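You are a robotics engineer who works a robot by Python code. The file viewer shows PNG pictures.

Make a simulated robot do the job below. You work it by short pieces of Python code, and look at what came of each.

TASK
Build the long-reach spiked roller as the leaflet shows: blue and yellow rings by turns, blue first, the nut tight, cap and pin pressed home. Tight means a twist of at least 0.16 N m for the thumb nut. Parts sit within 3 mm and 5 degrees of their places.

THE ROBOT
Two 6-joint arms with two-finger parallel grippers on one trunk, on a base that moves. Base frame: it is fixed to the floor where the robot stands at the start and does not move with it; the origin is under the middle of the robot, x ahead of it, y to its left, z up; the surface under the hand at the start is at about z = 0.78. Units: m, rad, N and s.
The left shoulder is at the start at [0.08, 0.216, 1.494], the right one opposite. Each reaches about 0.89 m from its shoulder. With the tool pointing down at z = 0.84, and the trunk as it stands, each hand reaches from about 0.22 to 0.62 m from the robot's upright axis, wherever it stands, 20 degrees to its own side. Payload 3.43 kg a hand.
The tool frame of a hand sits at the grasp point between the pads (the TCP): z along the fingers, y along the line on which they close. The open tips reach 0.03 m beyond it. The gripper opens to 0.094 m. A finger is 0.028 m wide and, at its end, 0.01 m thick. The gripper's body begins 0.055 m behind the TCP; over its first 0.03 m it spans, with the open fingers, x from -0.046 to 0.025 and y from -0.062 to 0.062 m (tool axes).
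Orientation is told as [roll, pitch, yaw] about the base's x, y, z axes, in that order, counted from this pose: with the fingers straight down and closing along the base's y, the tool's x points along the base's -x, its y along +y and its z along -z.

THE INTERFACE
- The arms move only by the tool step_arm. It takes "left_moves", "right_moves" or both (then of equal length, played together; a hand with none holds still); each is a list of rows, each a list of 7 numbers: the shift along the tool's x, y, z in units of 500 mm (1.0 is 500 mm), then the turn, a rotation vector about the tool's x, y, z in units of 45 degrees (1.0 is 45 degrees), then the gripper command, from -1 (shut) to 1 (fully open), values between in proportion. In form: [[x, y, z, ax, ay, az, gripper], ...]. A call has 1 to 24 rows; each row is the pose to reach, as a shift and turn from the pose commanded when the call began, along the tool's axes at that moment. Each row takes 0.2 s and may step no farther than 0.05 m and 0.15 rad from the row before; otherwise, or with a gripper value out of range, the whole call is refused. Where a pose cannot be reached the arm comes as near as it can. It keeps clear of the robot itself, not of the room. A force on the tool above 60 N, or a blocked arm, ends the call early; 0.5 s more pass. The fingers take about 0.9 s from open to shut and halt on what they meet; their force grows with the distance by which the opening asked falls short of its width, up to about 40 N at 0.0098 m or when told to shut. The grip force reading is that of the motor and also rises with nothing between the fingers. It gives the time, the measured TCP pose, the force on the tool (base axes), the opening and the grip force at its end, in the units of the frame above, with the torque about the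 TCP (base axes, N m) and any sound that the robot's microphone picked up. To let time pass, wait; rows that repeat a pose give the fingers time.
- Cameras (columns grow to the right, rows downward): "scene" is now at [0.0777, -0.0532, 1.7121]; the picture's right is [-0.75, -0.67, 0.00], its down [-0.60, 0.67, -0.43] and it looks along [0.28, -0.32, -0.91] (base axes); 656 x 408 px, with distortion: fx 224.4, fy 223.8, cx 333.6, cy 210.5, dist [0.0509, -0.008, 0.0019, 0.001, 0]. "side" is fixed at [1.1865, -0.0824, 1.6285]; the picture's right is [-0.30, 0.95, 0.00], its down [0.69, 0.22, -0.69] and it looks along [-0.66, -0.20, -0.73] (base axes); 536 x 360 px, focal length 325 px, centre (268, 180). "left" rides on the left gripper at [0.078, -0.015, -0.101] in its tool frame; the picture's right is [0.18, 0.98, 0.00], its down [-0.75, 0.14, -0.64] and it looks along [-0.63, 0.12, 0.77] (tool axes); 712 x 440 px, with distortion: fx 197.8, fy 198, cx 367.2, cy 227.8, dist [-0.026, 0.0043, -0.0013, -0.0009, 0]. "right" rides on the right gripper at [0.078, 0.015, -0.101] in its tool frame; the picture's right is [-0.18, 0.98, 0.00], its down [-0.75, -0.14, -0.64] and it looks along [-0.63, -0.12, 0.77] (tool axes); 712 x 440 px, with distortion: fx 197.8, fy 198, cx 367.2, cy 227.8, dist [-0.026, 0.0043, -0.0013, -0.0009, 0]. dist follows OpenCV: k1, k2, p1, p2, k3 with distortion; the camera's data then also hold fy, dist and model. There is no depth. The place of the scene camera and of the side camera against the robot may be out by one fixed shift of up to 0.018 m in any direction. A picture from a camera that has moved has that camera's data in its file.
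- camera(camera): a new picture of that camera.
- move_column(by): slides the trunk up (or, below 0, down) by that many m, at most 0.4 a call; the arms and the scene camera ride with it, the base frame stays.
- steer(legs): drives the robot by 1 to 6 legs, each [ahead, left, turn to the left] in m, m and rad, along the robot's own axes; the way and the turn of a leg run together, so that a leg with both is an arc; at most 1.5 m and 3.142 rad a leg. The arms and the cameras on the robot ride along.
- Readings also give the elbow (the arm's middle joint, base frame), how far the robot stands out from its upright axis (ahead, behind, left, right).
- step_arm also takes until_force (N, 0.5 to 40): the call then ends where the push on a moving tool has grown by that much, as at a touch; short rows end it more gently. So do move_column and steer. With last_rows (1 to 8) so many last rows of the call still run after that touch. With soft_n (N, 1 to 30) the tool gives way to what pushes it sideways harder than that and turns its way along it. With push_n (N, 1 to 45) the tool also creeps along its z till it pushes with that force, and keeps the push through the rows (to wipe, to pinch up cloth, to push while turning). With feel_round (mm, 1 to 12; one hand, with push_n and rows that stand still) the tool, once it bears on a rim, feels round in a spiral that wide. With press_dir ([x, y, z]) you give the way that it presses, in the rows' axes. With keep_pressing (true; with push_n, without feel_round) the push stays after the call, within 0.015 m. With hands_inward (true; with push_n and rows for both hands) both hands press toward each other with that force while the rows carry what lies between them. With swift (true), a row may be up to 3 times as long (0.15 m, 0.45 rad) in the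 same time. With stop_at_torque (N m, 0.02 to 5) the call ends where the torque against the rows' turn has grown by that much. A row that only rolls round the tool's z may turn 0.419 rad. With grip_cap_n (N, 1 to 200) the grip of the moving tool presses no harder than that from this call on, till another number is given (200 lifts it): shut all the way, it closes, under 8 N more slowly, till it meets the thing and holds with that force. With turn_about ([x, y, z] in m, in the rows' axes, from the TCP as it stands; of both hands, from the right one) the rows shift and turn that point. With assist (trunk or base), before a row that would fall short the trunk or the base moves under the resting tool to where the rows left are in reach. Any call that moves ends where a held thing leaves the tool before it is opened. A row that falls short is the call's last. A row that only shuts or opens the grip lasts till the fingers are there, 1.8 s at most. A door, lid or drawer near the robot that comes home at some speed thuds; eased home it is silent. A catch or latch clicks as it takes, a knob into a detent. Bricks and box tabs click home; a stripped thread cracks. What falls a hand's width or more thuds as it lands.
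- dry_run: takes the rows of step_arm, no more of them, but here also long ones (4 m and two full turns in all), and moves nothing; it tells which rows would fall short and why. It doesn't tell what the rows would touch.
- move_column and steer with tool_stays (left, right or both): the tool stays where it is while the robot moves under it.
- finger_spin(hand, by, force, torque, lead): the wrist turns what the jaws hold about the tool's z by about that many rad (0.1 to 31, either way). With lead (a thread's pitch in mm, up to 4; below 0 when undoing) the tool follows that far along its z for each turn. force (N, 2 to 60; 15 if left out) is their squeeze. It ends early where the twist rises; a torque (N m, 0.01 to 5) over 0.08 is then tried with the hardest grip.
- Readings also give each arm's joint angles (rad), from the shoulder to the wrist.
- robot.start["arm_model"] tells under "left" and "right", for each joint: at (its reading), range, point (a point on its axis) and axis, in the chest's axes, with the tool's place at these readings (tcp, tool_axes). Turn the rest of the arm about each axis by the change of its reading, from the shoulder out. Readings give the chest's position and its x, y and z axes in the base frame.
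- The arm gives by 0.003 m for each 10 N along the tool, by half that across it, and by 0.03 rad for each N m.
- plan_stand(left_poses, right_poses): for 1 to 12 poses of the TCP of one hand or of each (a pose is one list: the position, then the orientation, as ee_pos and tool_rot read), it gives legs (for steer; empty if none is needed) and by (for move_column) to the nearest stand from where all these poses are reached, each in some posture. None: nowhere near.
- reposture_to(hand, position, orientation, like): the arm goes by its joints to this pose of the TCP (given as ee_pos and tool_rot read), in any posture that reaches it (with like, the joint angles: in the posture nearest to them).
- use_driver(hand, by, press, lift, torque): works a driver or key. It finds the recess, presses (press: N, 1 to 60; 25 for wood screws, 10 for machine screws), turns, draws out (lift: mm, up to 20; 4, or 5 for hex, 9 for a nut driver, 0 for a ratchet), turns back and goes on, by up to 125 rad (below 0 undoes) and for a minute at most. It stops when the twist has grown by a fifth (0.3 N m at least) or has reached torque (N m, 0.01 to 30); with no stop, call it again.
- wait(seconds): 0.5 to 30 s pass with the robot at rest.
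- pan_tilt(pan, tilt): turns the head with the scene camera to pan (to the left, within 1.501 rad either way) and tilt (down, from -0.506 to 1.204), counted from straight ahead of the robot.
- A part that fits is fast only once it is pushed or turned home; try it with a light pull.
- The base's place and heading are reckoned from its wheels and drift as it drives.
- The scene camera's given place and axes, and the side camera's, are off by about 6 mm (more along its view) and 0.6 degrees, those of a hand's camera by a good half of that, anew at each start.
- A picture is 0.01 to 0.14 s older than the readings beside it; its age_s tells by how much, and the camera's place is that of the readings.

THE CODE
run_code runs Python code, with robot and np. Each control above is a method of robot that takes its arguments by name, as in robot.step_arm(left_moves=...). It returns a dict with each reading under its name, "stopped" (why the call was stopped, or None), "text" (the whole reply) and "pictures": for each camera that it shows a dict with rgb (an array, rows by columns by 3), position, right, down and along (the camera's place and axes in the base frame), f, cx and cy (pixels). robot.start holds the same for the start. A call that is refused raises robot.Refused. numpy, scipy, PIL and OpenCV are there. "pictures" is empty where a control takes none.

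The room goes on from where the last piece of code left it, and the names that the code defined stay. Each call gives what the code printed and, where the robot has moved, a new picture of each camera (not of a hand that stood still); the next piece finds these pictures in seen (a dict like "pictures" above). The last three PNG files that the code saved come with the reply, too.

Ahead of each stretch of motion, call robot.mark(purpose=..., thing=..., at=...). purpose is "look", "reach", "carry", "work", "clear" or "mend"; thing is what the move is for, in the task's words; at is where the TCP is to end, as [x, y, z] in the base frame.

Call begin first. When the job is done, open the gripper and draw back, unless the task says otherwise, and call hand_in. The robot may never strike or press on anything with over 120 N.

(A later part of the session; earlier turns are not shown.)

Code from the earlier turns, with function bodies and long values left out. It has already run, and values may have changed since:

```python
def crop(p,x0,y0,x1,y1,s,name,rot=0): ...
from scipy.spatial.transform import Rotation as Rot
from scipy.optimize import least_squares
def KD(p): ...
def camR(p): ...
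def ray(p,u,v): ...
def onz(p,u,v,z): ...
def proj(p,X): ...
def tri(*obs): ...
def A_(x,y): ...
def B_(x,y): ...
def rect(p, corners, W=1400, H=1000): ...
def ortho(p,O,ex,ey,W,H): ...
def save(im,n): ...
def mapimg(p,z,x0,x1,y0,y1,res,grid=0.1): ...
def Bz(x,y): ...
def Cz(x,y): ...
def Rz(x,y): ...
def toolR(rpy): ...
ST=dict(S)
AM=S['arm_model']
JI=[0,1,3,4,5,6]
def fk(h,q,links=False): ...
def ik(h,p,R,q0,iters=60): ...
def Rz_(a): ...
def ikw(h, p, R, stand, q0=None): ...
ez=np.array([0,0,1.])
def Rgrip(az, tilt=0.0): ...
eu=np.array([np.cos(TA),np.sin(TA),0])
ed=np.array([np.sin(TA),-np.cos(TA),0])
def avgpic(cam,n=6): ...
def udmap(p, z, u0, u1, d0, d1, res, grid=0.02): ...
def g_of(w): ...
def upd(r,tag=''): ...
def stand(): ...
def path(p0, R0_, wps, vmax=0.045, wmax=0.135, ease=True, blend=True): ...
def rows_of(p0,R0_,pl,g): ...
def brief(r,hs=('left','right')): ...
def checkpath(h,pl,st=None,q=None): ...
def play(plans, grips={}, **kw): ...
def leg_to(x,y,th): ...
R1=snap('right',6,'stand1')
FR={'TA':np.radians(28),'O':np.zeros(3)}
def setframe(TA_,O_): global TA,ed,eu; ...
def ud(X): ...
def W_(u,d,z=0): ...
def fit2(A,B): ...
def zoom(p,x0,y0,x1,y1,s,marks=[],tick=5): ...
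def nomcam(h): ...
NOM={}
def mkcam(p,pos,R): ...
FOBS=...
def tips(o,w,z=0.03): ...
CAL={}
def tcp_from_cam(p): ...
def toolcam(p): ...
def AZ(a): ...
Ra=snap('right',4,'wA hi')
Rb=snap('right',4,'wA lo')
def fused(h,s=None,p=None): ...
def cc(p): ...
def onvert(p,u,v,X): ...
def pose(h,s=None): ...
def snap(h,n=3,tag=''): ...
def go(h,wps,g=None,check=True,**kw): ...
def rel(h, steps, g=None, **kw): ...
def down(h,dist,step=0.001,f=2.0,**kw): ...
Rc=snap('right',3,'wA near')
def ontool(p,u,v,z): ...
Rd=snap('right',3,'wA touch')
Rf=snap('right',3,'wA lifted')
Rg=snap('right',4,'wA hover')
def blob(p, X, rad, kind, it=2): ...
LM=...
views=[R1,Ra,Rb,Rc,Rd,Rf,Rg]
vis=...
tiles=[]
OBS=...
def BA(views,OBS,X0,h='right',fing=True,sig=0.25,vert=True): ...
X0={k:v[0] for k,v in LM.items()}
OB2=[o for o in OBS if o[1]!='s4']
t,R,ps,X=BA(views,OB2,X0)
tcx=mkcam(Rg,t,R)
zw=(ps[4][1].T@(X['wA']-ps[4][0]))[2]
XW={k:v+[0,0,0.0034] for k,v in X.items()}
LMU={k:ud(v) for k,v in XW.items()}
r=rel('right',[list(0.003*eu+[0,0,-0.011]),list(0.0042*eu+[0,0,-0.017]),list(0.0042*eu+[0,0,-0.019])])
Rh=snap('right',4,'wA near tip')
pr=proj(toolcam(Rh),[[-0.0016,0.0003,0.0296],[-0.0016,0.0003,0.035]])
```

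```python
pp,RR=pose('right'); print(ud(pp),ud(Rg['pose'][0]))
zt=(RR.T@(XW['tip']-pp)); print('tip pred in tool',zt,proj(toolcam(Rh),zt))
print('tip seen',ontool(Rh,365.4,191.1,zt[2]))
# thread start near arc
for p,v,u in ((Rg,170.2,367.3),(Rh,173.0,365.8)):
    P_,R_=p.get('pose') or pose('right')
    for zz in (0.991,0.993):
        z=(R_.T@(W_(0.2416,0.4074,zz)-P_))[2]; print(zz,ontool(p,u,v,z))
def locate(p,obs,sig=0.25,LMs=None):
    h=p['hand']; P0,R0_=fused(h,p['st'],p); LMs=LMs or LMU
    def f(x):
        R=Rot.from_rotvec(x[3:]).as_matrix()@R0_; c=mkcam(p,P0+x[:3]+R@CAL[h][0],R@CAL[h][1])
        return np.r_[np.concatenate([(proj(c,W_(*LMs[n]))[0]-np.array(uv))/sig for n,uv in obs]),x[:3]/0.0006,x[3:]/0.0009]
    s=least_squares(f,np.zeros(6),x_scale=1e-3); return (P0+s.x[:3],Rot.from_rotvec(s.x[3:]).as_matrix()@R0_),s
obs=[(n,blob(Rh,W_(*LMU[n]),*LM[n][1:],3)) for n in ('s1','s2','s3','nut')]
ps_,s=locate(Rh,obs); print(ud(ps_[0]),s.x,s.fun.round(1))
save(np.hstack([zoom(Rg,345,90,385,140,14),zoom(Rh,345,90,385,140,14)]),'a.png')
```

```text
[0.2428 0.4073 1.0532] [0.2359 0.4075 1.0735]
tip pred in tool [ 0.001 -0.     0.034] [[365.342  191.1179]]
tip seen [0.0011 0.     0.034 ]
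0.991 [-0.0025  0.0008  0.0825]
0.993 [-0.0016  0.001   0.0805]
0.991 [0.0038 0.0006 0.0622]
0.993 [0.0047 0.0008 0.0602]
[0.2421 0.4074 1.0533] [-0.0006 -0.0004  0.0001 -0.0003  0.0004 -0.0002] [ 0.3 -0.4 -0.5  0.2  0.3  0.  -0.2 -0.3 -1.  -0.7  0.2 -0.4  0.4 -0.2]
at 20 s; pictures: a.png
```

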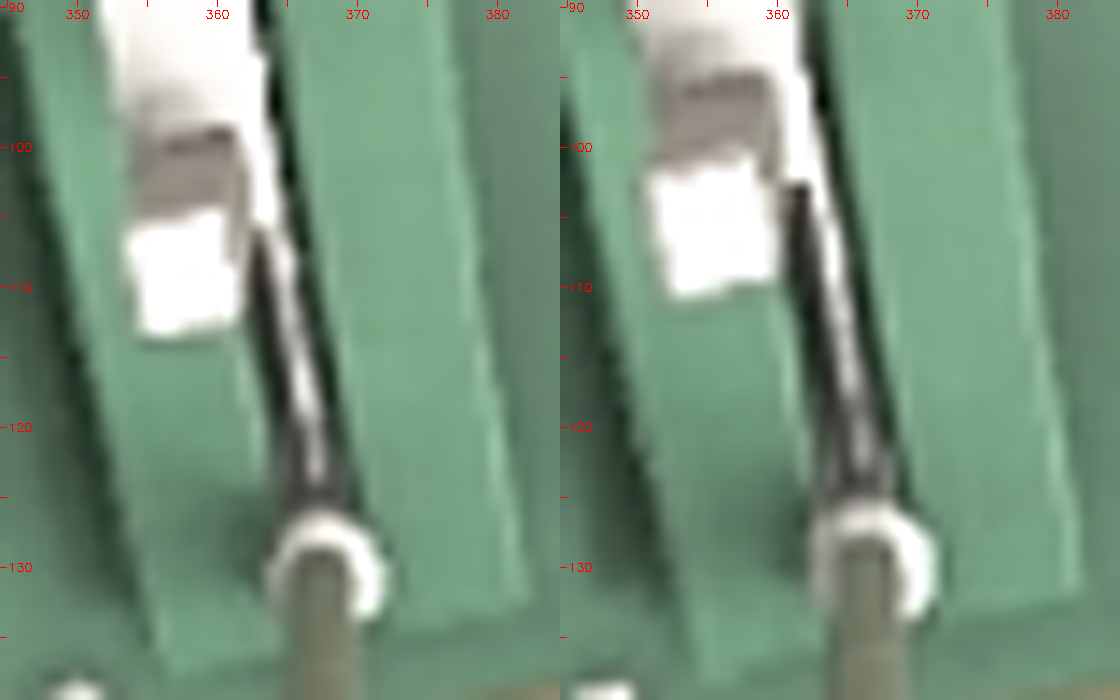

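```python
Rh['pose']=ps_
sh_=-0.0026*eu+0.0003*ed
r=rel('right',[list(sh_)]+[list(sh_+[0,0,-0.0008*(i+1)]) for i in range(11)],until_force=1.5); brief(r,['right'])
Ri=snap('right',4,'wA probe'); print(ud(pose('right')[0]))
save(zoom(Ri,345,165,390,215,22,[(pr,(255,0,0),3)]),'a.png')
```

```text
t 21.3 stopped stopped in row 6 (right hand): the force on the tool changed by as much as was asked; the commanded pose now lies on the row's line, as far along as the tool got chest z 1.5086 {}
  right ud [0.2398 0.4092 1.0504] rot [0.0, 0.0, 0.484] F [0.3, 0.2, -0.2] T [0.0, 0.03, -0.01] open 0.0138 grip 40.0 q [-0.407, 0.384, 0.0, 1.524, 0.0, -1.904, -0.473]
  >> ["right joints allow a turn about the tool's z of: [3.316, -2.443]", "stopped in row 6 (right hand): the force on the tool changed by as much as was asked; the commanded pose now lies on the row's line, as far along as the tool got"]
[0.2403 0.4098 1.0512]
at 21 s; pictures: scene, side, a.png
```

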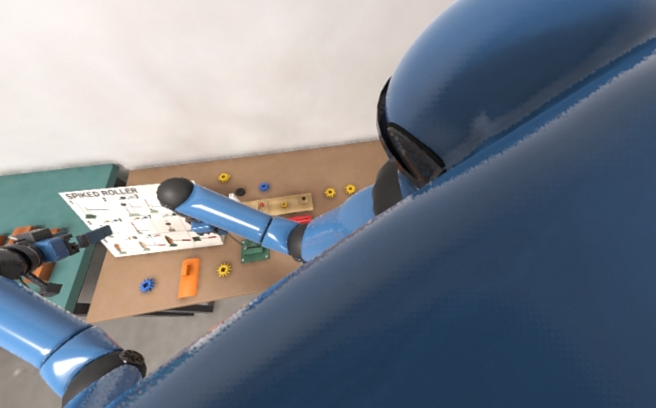

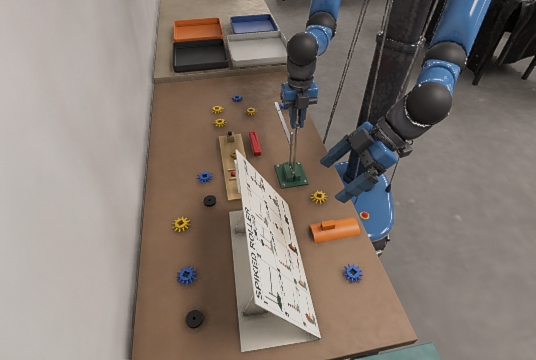

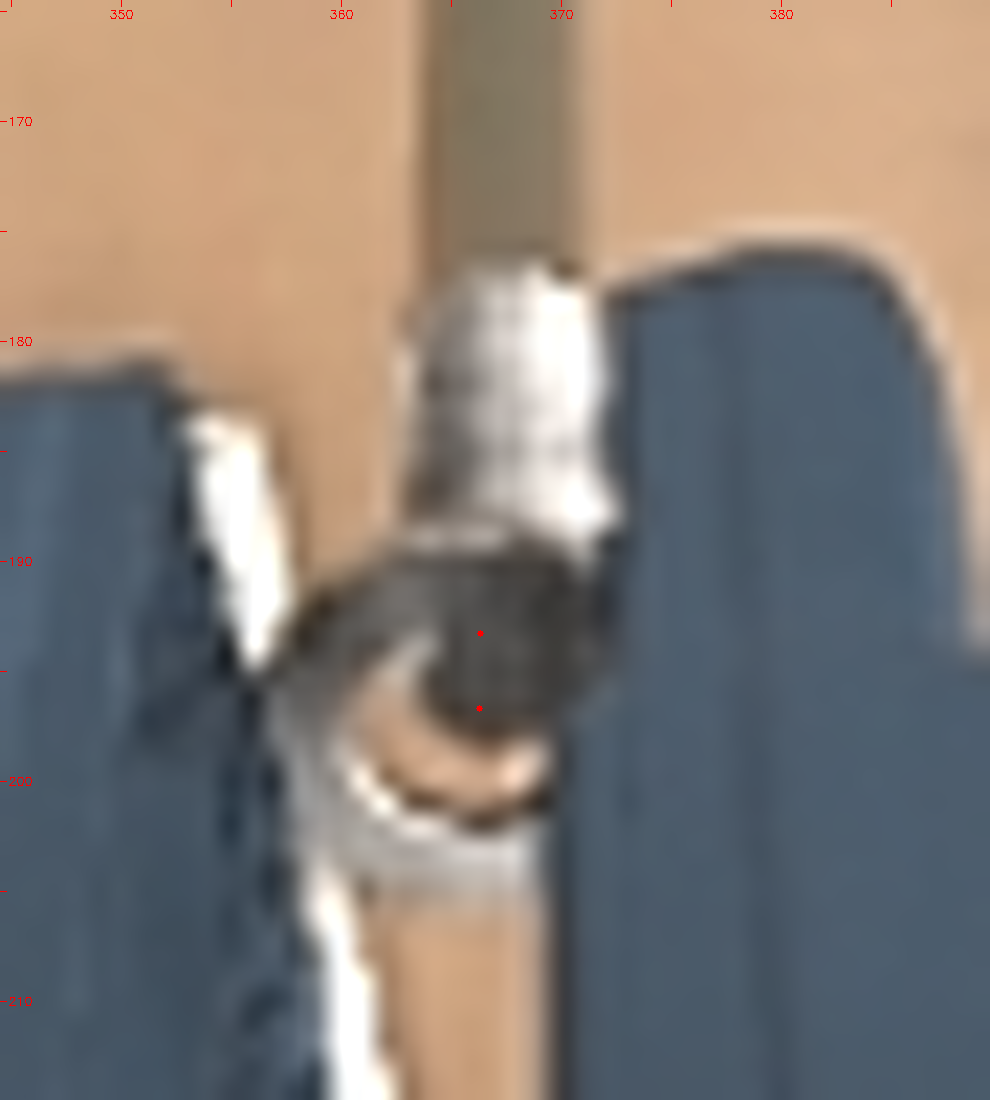

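```python
off=ontool(Ri,367.3,195.0,0.031)-ontool(Ri,365.9,196.5,0.031); print(off)
pp,RR=pose('right'); sh_=RR@off; sh_[2]=0
r=rel('right',[list(sh_+[0,0,0.0003])]+[list(sh_+[0,0,-0.0008*(i+1)]) for i in range(10)],until_force=4,soft_n=1.5); brief(r,['right'])
Rj=snap('right',4,'wA probe2'); print(ud(pose('right')[0]))
save(zoom(Rj,345,165,390,215,22,[(pr,(255,0,0),3)]),'a.png')
```

```text
[0.0012 0.0014 0.    ]
t 23.7 stopped None chest z 1.5086 {}
  right ud [0.2394 0.4061 1.0424] rot [0.0, 0.0, 0.484] F [0.5, 0.1, 0.1] T [0.02, 0.02, 0.0] open 0.0138 grip 40.3 q [-0.408, 0.375, 0.0, 1.51, 0.002, -1.883, -0.471]
  >> ["right joints allow a turn about the tool's z of: [3.316, -2.443]"]
[0.24   0.4072 1.0427]
at 24 s; pictures: scene, right, side, a.png
```

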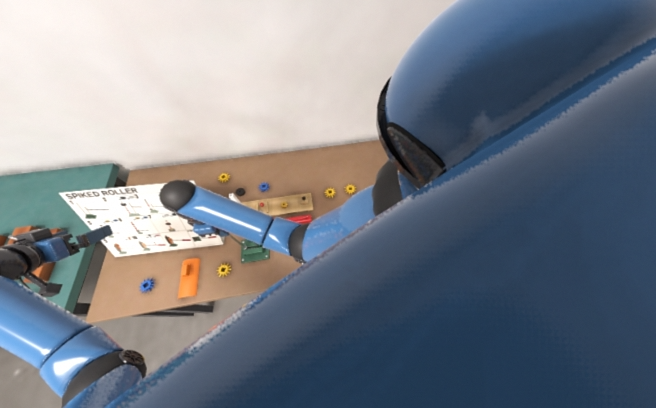

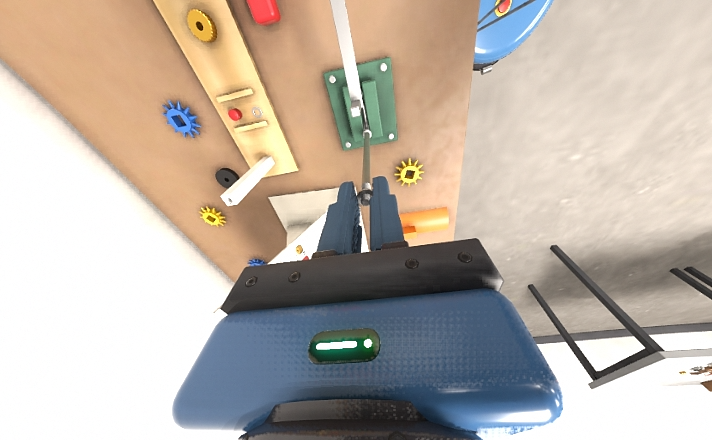

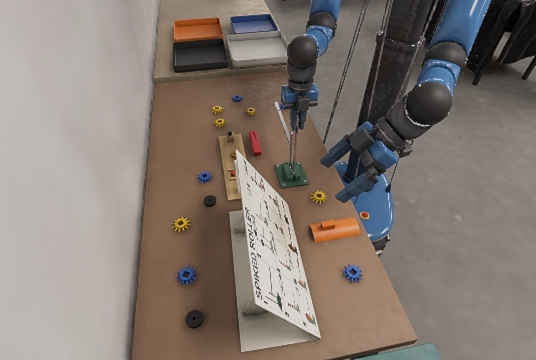

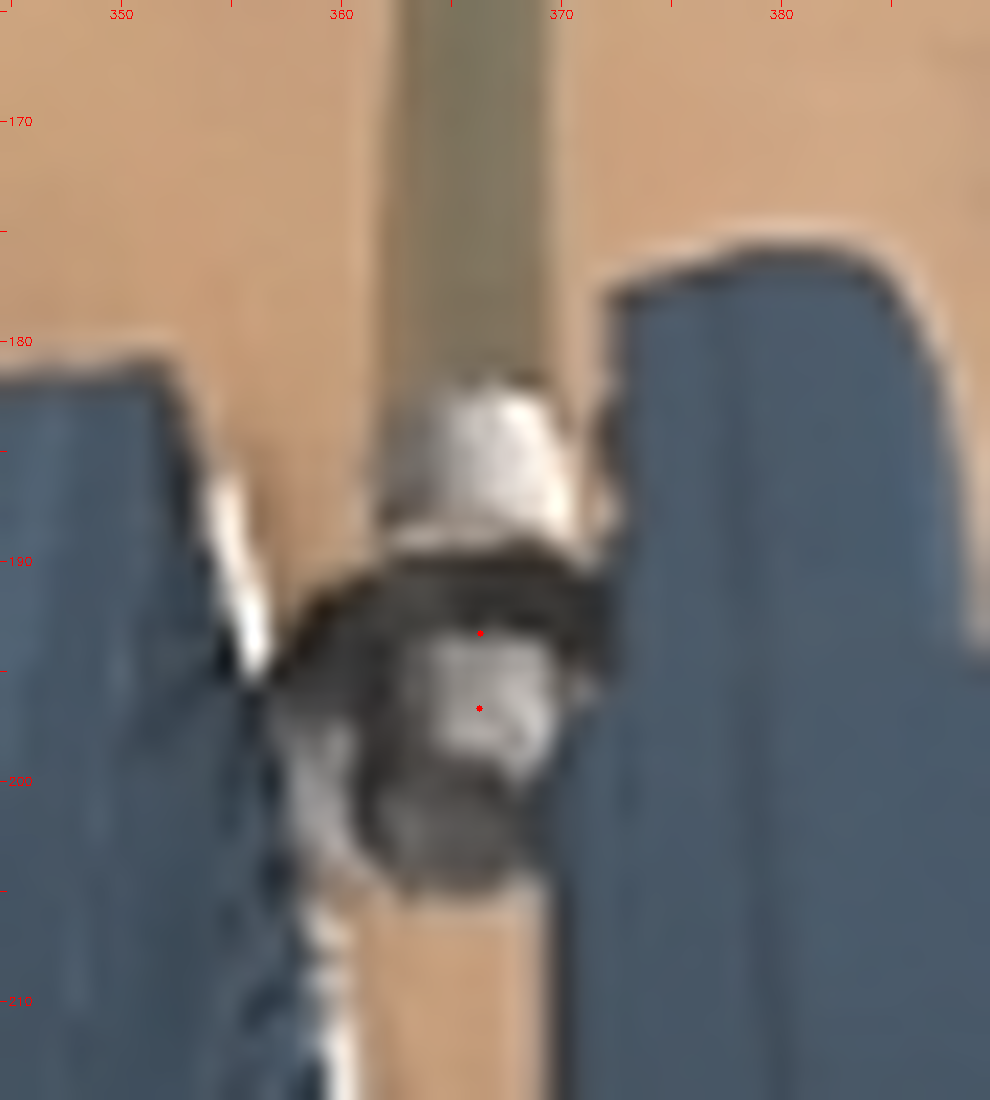

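```python
r=rel('right',[[0,0,-0.005*(i+1)] for i in range(13)],until_force=6,soft_n=1.5); brief(r,['right'])
Rk=snap('right',3,'wA low')
if not r['stopped']:
    robot.mark(purpose='clear',thing='washer',at=list(W_(0.24,0.4073,1.07)))
    r=rel('right',[[0,0,0]],g=g_of(0.056)); brief(r,['right'])
    Rl=snap('right',3,'wA released')
    save(np.hstack([zoom(Rk,330,110,410,270,6),zoom(Rl,330,110,410,270,6)]),'a.png')
```

```text
t 25.3 stopped stopped in row 6 (right hand): the force on the tool changed by as much as was asked; the commanded pose now lies on the row's line, as far along as the tool got chest z 1.5086 {}
  right ud [0.2383 0.4077 1.0239] rot [0.0, 0.0, 0.484] F [-0.1, -0.1, 0.6] T [0.0, -0.02, -0.01] open 0.0138 grip 39.8 q [-0.407, 0.365, 0.0, 1.468, 0.002, -1.831, -0.473]
  >> ["right joints allow a turn about the tool's z of: [3.491, -2.443]", "stopped in row 6 (right hand): the force on the tool changed by as much as was asked; the commanded pose now lies on the row's line, as far along as the tool got"]
at 25 s; pictures: scene, right, side
```

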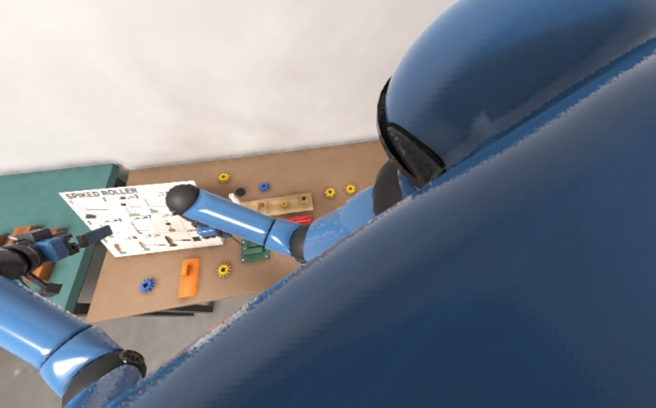

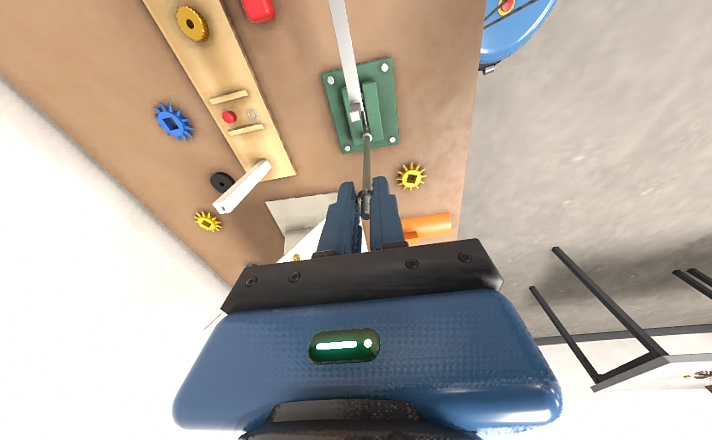

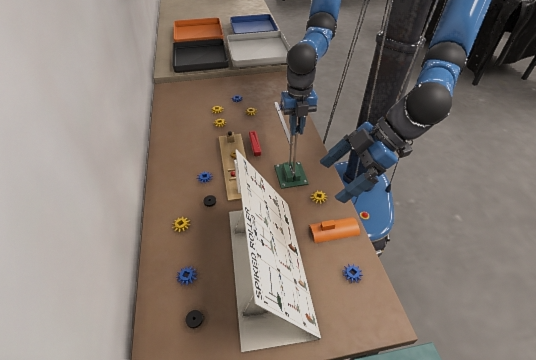

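```python
print(ud(pose('right')[0]))
save(np.hstack([zoom(Rj,350,170,382,225,20),zoom(Rk,350,170,382,225,20)]),'a.png')
```

```text
[0.2389 0.4084 1.0243]
at 25 s; pictures: a.png
```

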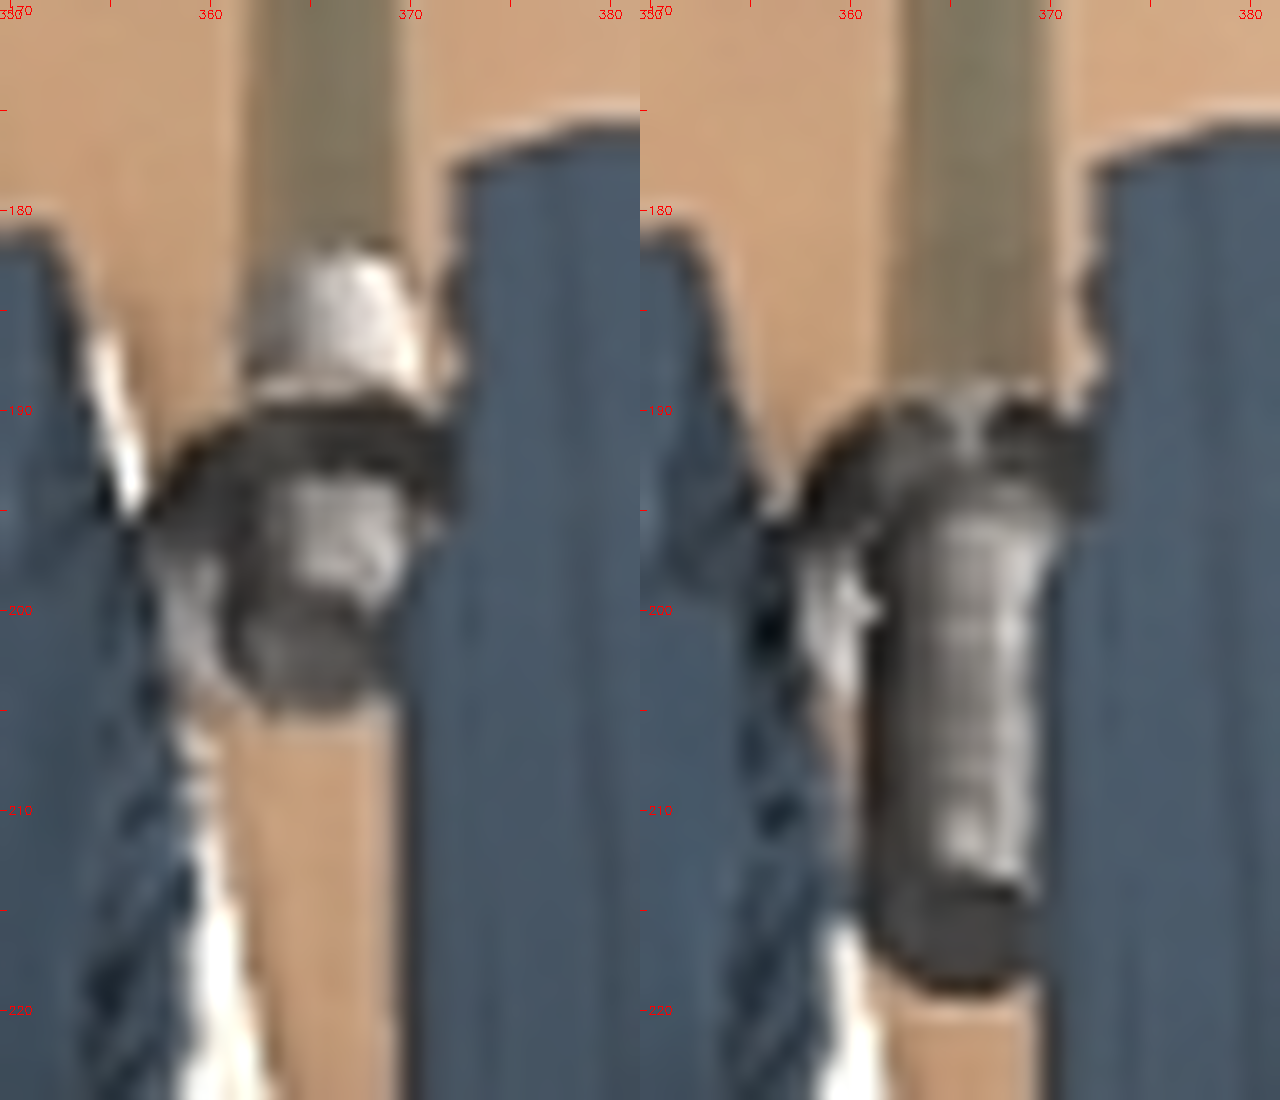

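```python
sh_=0.0010*eu-0.0003*ed
r=rel('right',[list(sh_+[0,0,0.0003])]+[list(sh_+[0,0,-0.001*(i+1)]) for i in range(5)]+[list(sh_+[0,0,-0.005-0.005*(i+1)]) for i in range(8)],until_force=5,soft_n=1.5); brief(r,['right'])
Rk2=snap('right',3,'wA low'); print(ud(pose('right')[0]))
save(zoom(Rk2,330,150,400,260,10),'a.png')
```

```text
t 28.4 stopped None chest z 1.5086 {}
  right ud [0.239  0.4067 0.979 ] rot [0.0, 0.0, 0.484] F [-0.2, -0.8, -0.4] T [-0.05, 0.0, 0.0] open 0.0138 grip 39.9 q [-0.408, 0.358, 0.0, 1.339, 0.0, -1.693, -0.471]
  >> ["right joints allow a turn about the tool's z of: [3.491, -2.443]"]
[0.2394 0.4075 0.9794]
at 28 s; pictures: scene, right, side, a.png
```

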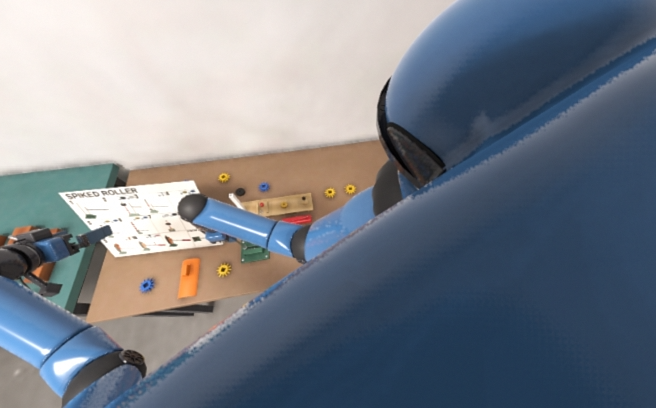

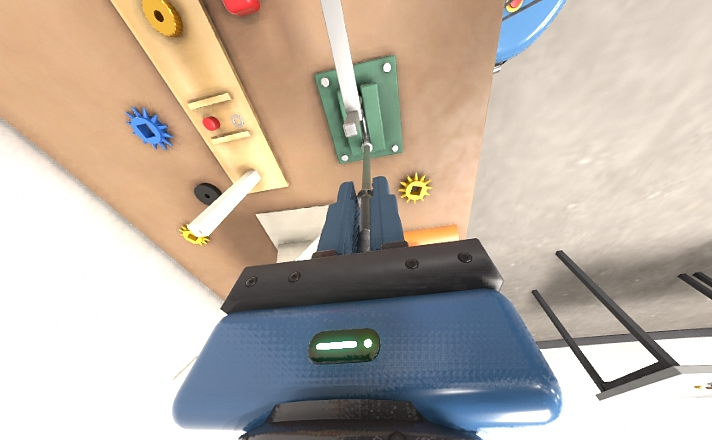

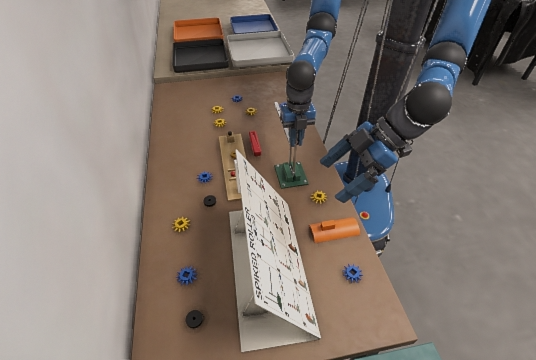

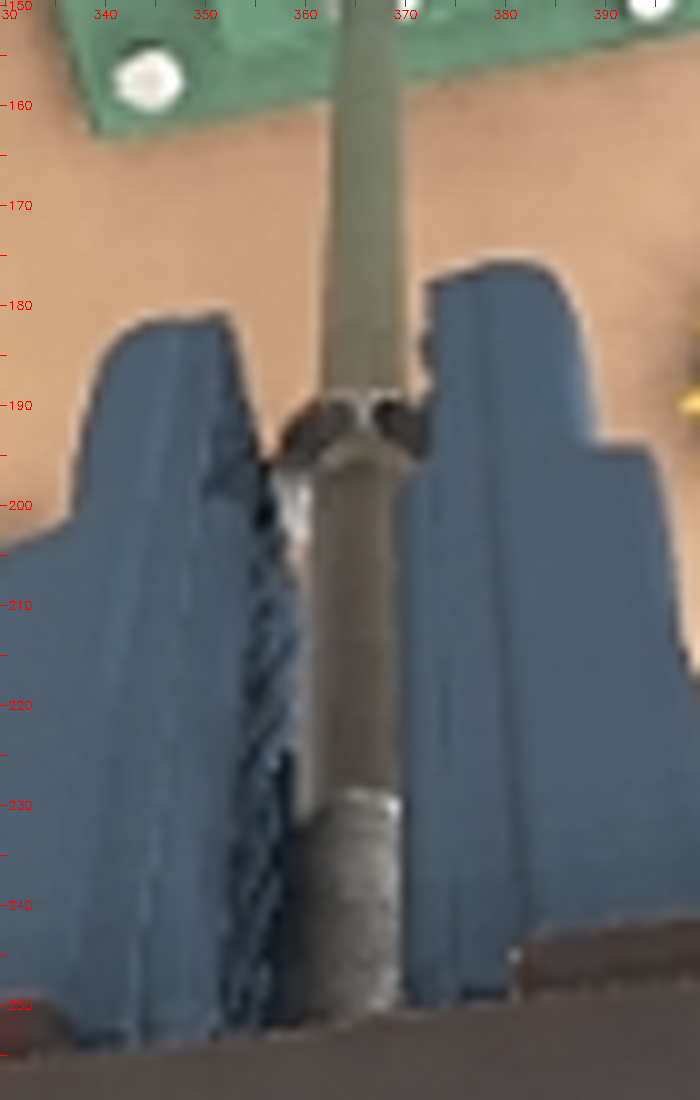

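```python
robot.mark(purpose='clear',thing='washer',at=list(W_(0.24,0.4073,1.075)))
r=rel('right',[[0,0,0]],g=g_of(0.056)); brief(r,['right'])
Rl=snap('right',4,'wA released')
save(np.hstack([zoom(Rk2,345,125,390,170,14),zoom(Rl,345,125,390,170,14)]),'a.png')
save(np.hstack([zoom(Rl,170,155,280,255,6),zoom(Rg,195,135,305,235,6)]),'b.png')
save(udmap(cc(Rl),0.792,0.12,0.42,0.55,0.85,0.0003),'c.png')
```

```text
t 29.4 stopped None chest z 1.5086 {'heard': 'thud'}
  right ud [0.2387 0.4063 0.9787] rot [0.0, 0.0, 0.486] F [0.0, 0.0, 0.3] T [0.01, 0.05, 0.04] open 0.0567 grip 0.0 q [-0.408, 0.356, 0.0, 1.339, 0.0, -1.693, -0.471]
  >> ["right joints allow a turn about the tool's z of: [3.491, -2.443]", 'heard: thud']
at 29 s; pictures: scene, right, side, a.png, b.png, c.png
```

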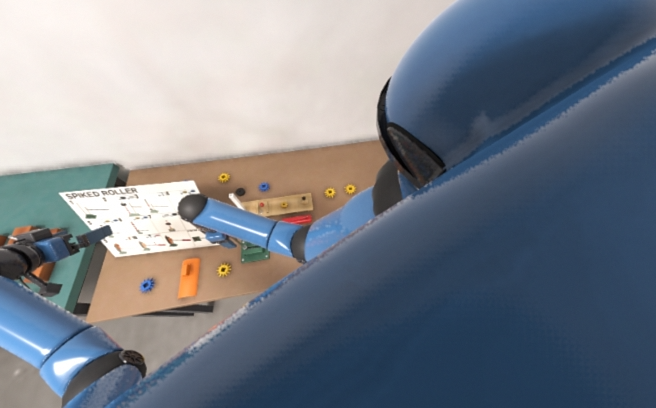

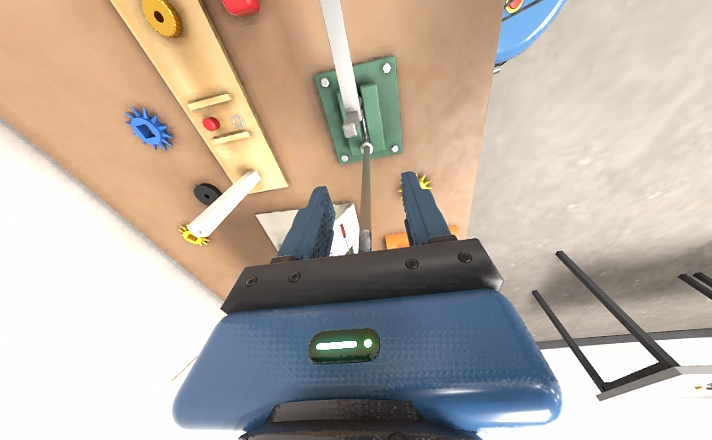

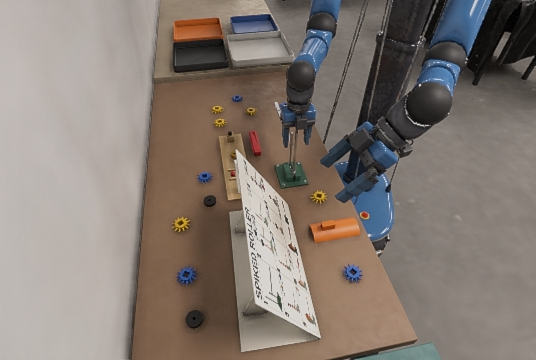

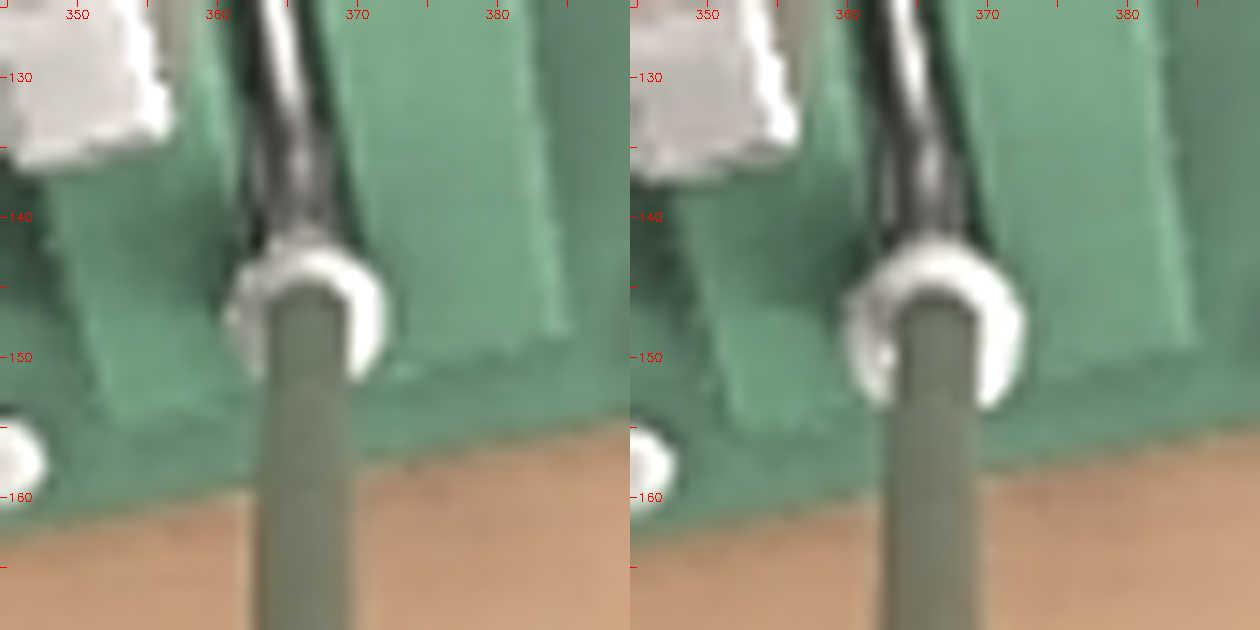

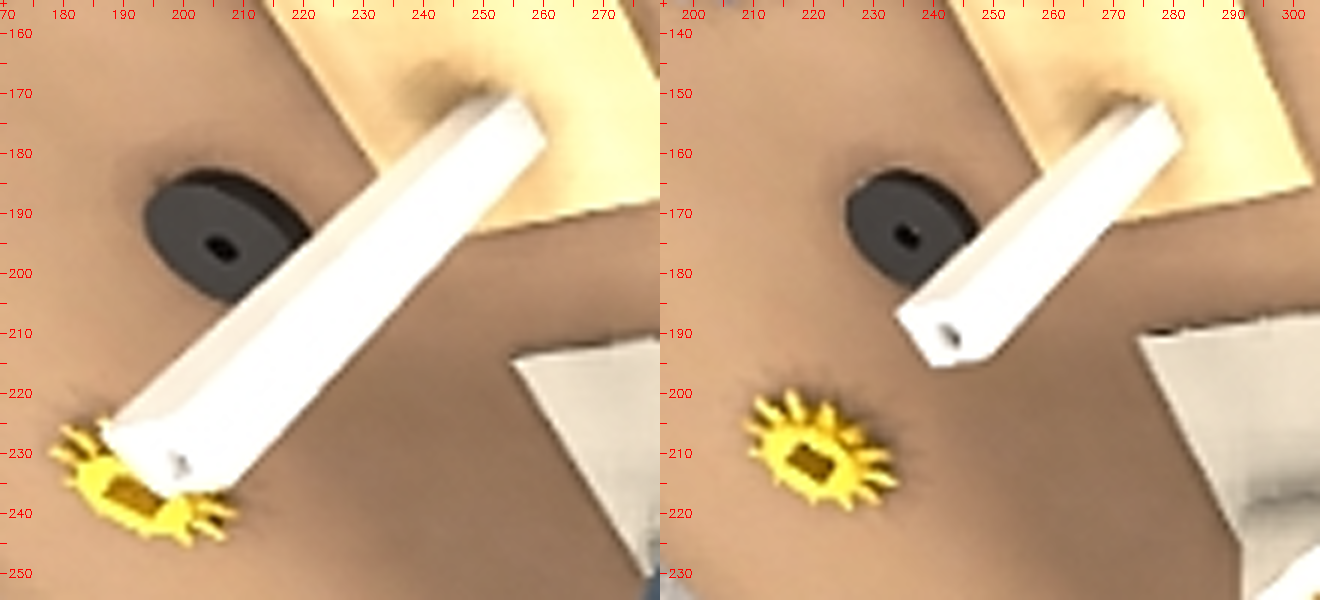

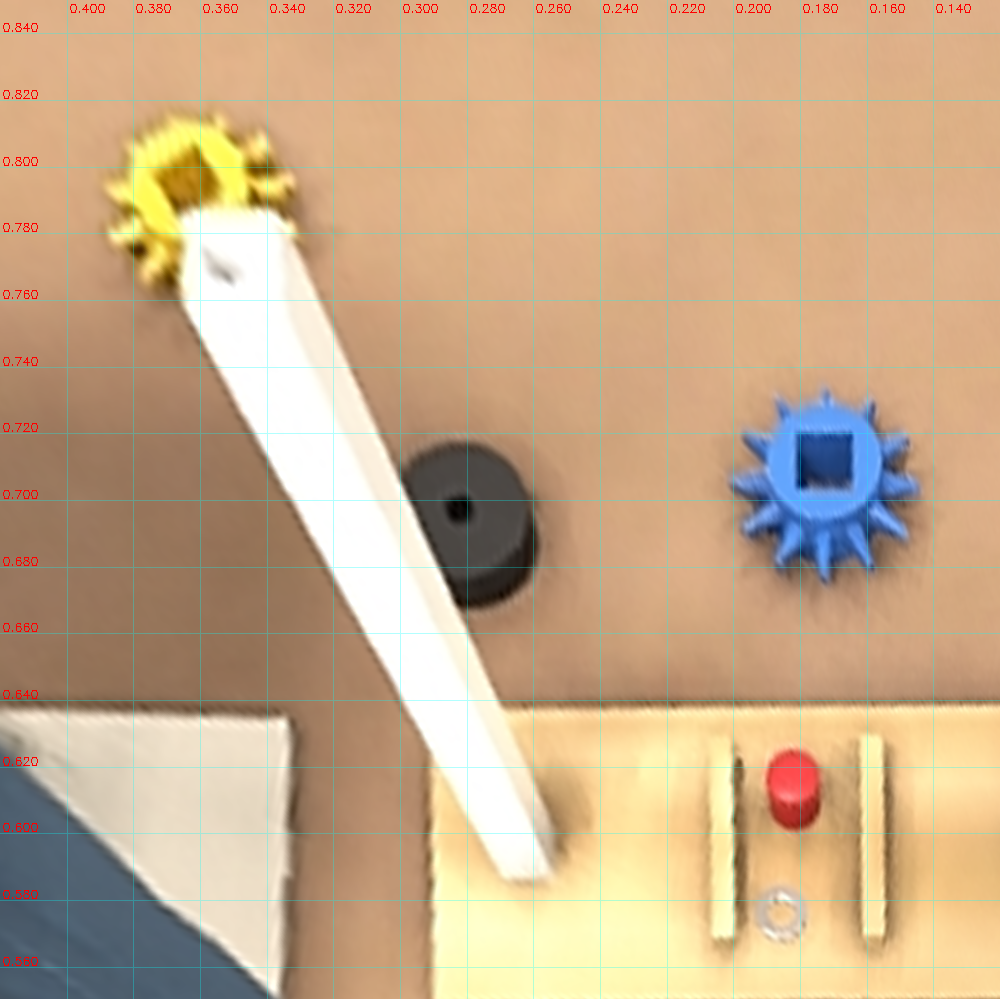

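```python
k1,e=tri((cc(Rl),206.3,195.8),(cc(Rg),235.6,173.8),(cc(R1),*blob(R1,W_(0.282,0.699,0.792),0.008,'dark',3))); print('k1',ud(k1),e)
tt,e=tri((cc(Rl),198.3,231.3),(cc(Rg),242.3,190.2)); print('tube top',ud(tt),e)
print('tube foot',ud(onz(cc(Rl),255.2,170.3,0.788)),ud(onz(cc(Rl),260.6,178.3,0.788)))
print([ud(onz(cc(Rg),*q,tt[2])) for q in [(233.7,187),(240.2,195.8),(249.5,194.2)]])
print('leaflet foot corner',ud(onz(cc(Rl),254.8,214.3,0.782)))
def seg(a,b,n=None):
    a=np.array(a,float);b=np.array(b,float); n=n or max(2,int(np.linalg.norm(b-a)/0.005)); return a+np.linspace(0,1,n)[:,None]*(b-a)
def sheet():
    out=[]
    for s in np.linspace(0,1,36):
        out.append(seg([0.342+s*0.425,0.440+s*0.012,0.783],[0.338+s*0.425,0.590+s*0.012,1.048],30))
    return np.vstack(out)
OB={'leaflet':(sheet(),0.003),'axle':(seg([0.2418,0.4074,0.8],[0.2418,0.4074,1.02]),0.004),'post':(seg([0.1894,0.4078,0.8],[0.1894,0.4078,0.95]),0.006),
    'bar':(seg([0.19,0.408,0.908],[-0.07,0.408,0.908]),0.008),'tube':(seg([0.2625,0.595,0.79],[0.2625,0.595,0.935]),0.0113),
    'pin':(seg([-0.008,0.6,0.79],[-0.008,0.6,0.825]),0.02),'cap':(seg([0.182,0.611,0.79],[0.182,0.611,0.797]),0.008),
    'guard':(seg([0.47,0.26,0.795],[0.47,0.385,0.795]),0.035),'handle':(seg([0.085,0.505,0.792],[-0.02,0.505,0.792]),0.018)}
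def boxes(h,o):
    sg=1 if h=='right' else -1; B=[]
    for s in (1,-1):
        B.append(('tip',[0,s*(o/2+0.005),0.02],[0.014,0.005,0.01])); B.append(('finger',[0,s*(o/2+0.008),-0.0225],[0.015,0.008,0.0325]))
    B+=[('body',[0,0,-0.07],[0.025,0.062,0.015]),('block',[-0.025,0,-0.072],[0.022,0.02,0.018]),('blue',[0,0,-0.09],[0.032,0.052,0.02]),
        ('cam',[0.088,sg*0.015,-0.113],[0.02,0.02,0.018]),('bracket',[0.055,sg*0.008,-0.125],[0.03,0.012,0.014])]
    return B
def dseg(X,a,b):
    t=np.clip((X-a)@(b-a)/((b-a)@(b-a)),0,1); return np.linalg.norm(X-a-t[:,None]*(b-a),axis=1)
def clear(h,p,R,o,pts=None,skip=(),extra=[]):
    res={}
    for k,(U,rad) in OB.items():
        if k in skip: continue
        X=FR['O']+U[:,:1]*eu+U[:,1:2]*ed+U[:,2:]*ez; T=(X-p)@R; best=(9,'')
        for nm,c,hs in boxes(h,o)+extra:
            d=np.linalg.norm(np.maximum(np.abs(T-c)-hs,0),axis=1).min()-rad; best=min(best,(d,nm))
        best=min(best,(dseg(X,p-0.135*R[:,2],p-0.205*R[:,2]).min()-0.046-rad,'wrist'))
        if pts is not None:
            best=min(best,(dseg(X,pts[3],pts[5]).min()-0.045-rad,'forearm'),(dseg(X,pts[1],pts[3]).min()-0.055-rad,'upper'))
        res[k]=best
    low=min((p+R@(np.array(c)+np.array(hs)*s))[2] for nm,c,hs in boxes(h,o)[4:] for s in np.array(np.meshgrid([1,-1],[1,-1],[1,-1])).reshape(3,-1).T)
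    res['table']=(low-0.78,'body')
    return res
def checkpath(h,pl,st=None,q=None,o=None,skip=(),extra=[],quiet=False):
    st=stand() if st is None else st
    q=np.array(ST[h+'_joint angles']) if q is None else q; out=[]; cl={}; dq=0
    o=ST[h+'_opening'] if o is None else o
    for p,R in pl:
        q0=q; q,e,pts=ikw(h,p,R,st,q); out.append((q,e,pts)); dq=max(dq,np.abs(q-q0).max())
        for k,v in clear(h,p,R,o,pts,skip,extra).items(): cl[k]=min(cl.get(k,(9,'')),v)
    rg=np.array(AM[h]['range'])[JI]; Q=np.array([o_[0][JI] for o_ in out])
    if not quiet: print(h,'rows',len(pl),'err %.4f'%max(o_[1] for o_ in out),'dq %.2f'%dq,'margin',np.minimum(Q-rg[:,0],rg[:,1]-Q).min(0).round(2),'end q',out[-1][0].round(2),'\n   near:',{k:(round(float(v[0]),3),v[1]) for k,v in cl.items() if v[0]<0.05})
    return out
def Rtop(az,t): return Rgrip(AZ(az)+np.pi,-np.radians(t))   # fingers lean toward az, camera on the upper side
def tcp_for(X,R,loc): return np.array(X)-R@np.array(loc)
for az,t,cz in ((10,30,1.29),(10,30,1.27),(15,35,1.29),(10,35,1.27),(15,40,1.29)):
    R_=Rtop(az,t); p=tcp_for([k1[0],k1[1],0.7815],R_,[-0.0134,0,0.03]); st=stand(); st[3]=cz
    print(az,t,cz,ud(p)); checkpath('right',[(p,R_),(p+[0,0,0.03],R_)],st,np.array([-0.1,0.8,0,0.6,0.3,-1,2.5]),o=0.056)
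```

```text
k1 [0.283  0.7007 0.7887] [array([ 0.1, -0.1]), array([-0.1,  0.1]), array([ 0. , -0.1])]
tube top [0.2635 0.5964 0.9273] [array([-0.3, -0.2]), array([0.2, 0.1])]
tube foot [0.2561 0.5908 0.788 ] [0.2704 0.5893 0.788 ]
[array([0.2562, 0.606 , 0.9273]), array([0.2712, 0.6051, 0.9273]), array([0.2712, 0.5897, 0.9273])]
leaflet foot corner [0.3389 0.6425 0.782 ]
10 30 1.29 [0.2797 0.7001 0.8142]
right rows 2 err 0.0000 dq 0.31 margin [1.82 1.2  0.29 2.43 0.89 0.72] end q [ 0.05  0.87  0.    0.62  0.39 -1.12  2.28] 
   near: {'tube': (0.027, 'body')}
10 30 1.27 [0.2797 0.7001 0.8142]
right rows 2 err 0.0000 dq 0.24 margin [1.82 1.28 0.52 2.46 0.81 0.69] end q [ 0.05  0.85  0.    0.72  0.38 -1.2   2.32] 
   near: {'tube': (0.027, 'body')}
15 35 1.29 [0.277  0.6991 0.8138]
right rows 2 err 0.0000 dq 0.20 margin [1.81 1.37 0.6  2.42 0.92 0.64] end q [ 0.06  0.76  0.    0.79  0.42 -1.09  2.36] 
   near: {'tube': (0.024, 'body')}
10 35 1.27 [0.2769 0.6996 0.8138]
right rows 2 err 0.0000 dq 0.28 margin [1.8  1.35 0.63 2.39 0.84 0.72] end q [ 0.07  0.79  0.    0.81  0.45 -1.17  2.28] 
   near: {'tube': (0.027, 'body')}
15 40 1.29 [0.2743 0.6984 0.8131]
right rows 2 err 0.0000 dq 0.26 margin [1.79 1.43 0.68 2.33 0.96 0.69] end q [ 0.08  0.71  0.    0.86  0.49 -1.05  2.31] 
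   near: {'tube': (0.024, 'body'), 'table': (0.044, 'body')}
at 29 s; pictures: none, as the robot has not moved
```

```python
OB['tube']=(seg([0.2635,0.597,0.79],[0.2635,0.597,0.925]),0.0113)
Rk_=Rtop(10,30); fw=np.cos(np.radians(10))*eu+np.sin(np.radians(10))*ed
pk1=tcp_for(np.array([k1[0],k1[1],0.781])-0.002*fw,Rk_,[-0.0134,0,0.03])
p,R=pose('right')
wps=[(W_(0.2395,0.4075,1.06),R),(W_(0.235,0.45,1.078),Rgrip(AZ(40))),(W_(0.235,0.58,1.08),Rgrip(AZ(125),np.radians(-8))),(pk1+[0,0,0.25],Rk_)]
pl=path(p,R,wps,wmax=0.147); o=checkpath('right',pl)
print([x[0].round(2).tolist() for x in o[::4]])
```

```text
right rows 27 err 0.0000 dq 0.13 margin [1.46 1.31 0.61 2.47 0.04 0.72] end q [ 0.05  0.86  0.    0.64  0.39 -1.13  2.28] 
   near: {'axle': (0.022, 'tip'), 'post': (0.045, 'tip')}
[[-0.41, 0.36, 0.0, 1.41, -0.0, -1.77, -0.47], [-0.37, 0.41, 0.0, 1.55, -0.0, -1.96, -0.13], [-0.29, 0.48, 0.0, 1.46, 0.02, -1.95, 0.36], [-0.19, 0.57, 0.0, 1.31, 0.08, -1.91, 0.84], [-0.1, 0.68, 0.0, 1.12, 0.13, -1.82, 1.33], [-0.0, 0.74, 0.0, 0.97, 0.27, -1.6, 1.76], [0.05, 0.82, 0.0, 0.74, 0.37, -1.26, 2.17]]
at 29 s; pictures: none, as the robot has not moved
```

```python
robot.mark(purpose='reach',thing='black end disc',at=list(pk1))
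r=play({'right':pl}); brief(r,['right'])
Rm=snap('right',3,'k1 high')
r=upd(robot.move_column(by=-0.218)); brief(r)
Rn=snap('right',3,'k1 low')
for p in (Rm,Rn): print(ud(onz(cc(p),*blob(p,k1,0.008,'dark',3),k1[2])))
print(ud(pose('right')[0]),ud(pk1))
save(udmap(cc(Rn),k1[2],0.22,0.34,0.65,0.75,0.00015,0.01),'a.png'); save(Rm['rgb'],'b.png')
```

```text
t 35.9 stopped None chest z 1.5086 {}
  right ud [0.2791 0.6993 1.0625] rot [-0.005, 0.527, -2.838] F [0.2, 0.3, -0.8] T [-0.01, -0.04, 0.06] open 0.0567 grip 0.0 q [0.054, 0.871, 0.0, 0.618, 0.396, -1.124, 2.279]
  >> ["right joints allow a turn about the tool's z of: [0.698, -5.236]"]
t 39.0 stopped None chest z 1.2917 {}
  left ud [0.5575 0.3982 0.9154] rot [0.004, -0.735, -1.095] F [0.1, 1.3, -0.5] T [0.02, 0.01, 0.01] open 0.0937 grip 0.0 q [0.182, 0.572, 0.0, 1.309, 0.552, -1.389, -0.843]
  right ud [0.28   0.6996 0.8467] rot [-0.003, 0.527, -2.836] F [-0.1, -0.1, 0.1] T [0.02, -0.01, 0.01] open 0.0567 grip 0.0 q [0.054, 0.876, 0.0, 0.613, 0.396, -1.121, 2.278]
[0.284  0.7013 0.7887]
[0.2835 0.701  0.7887]
[0.2792 0.7004 0.8475] [0.2777 0.6998 0.8137]
at 39 s; pictures: scene, right, left, side, a.png, b.png
```

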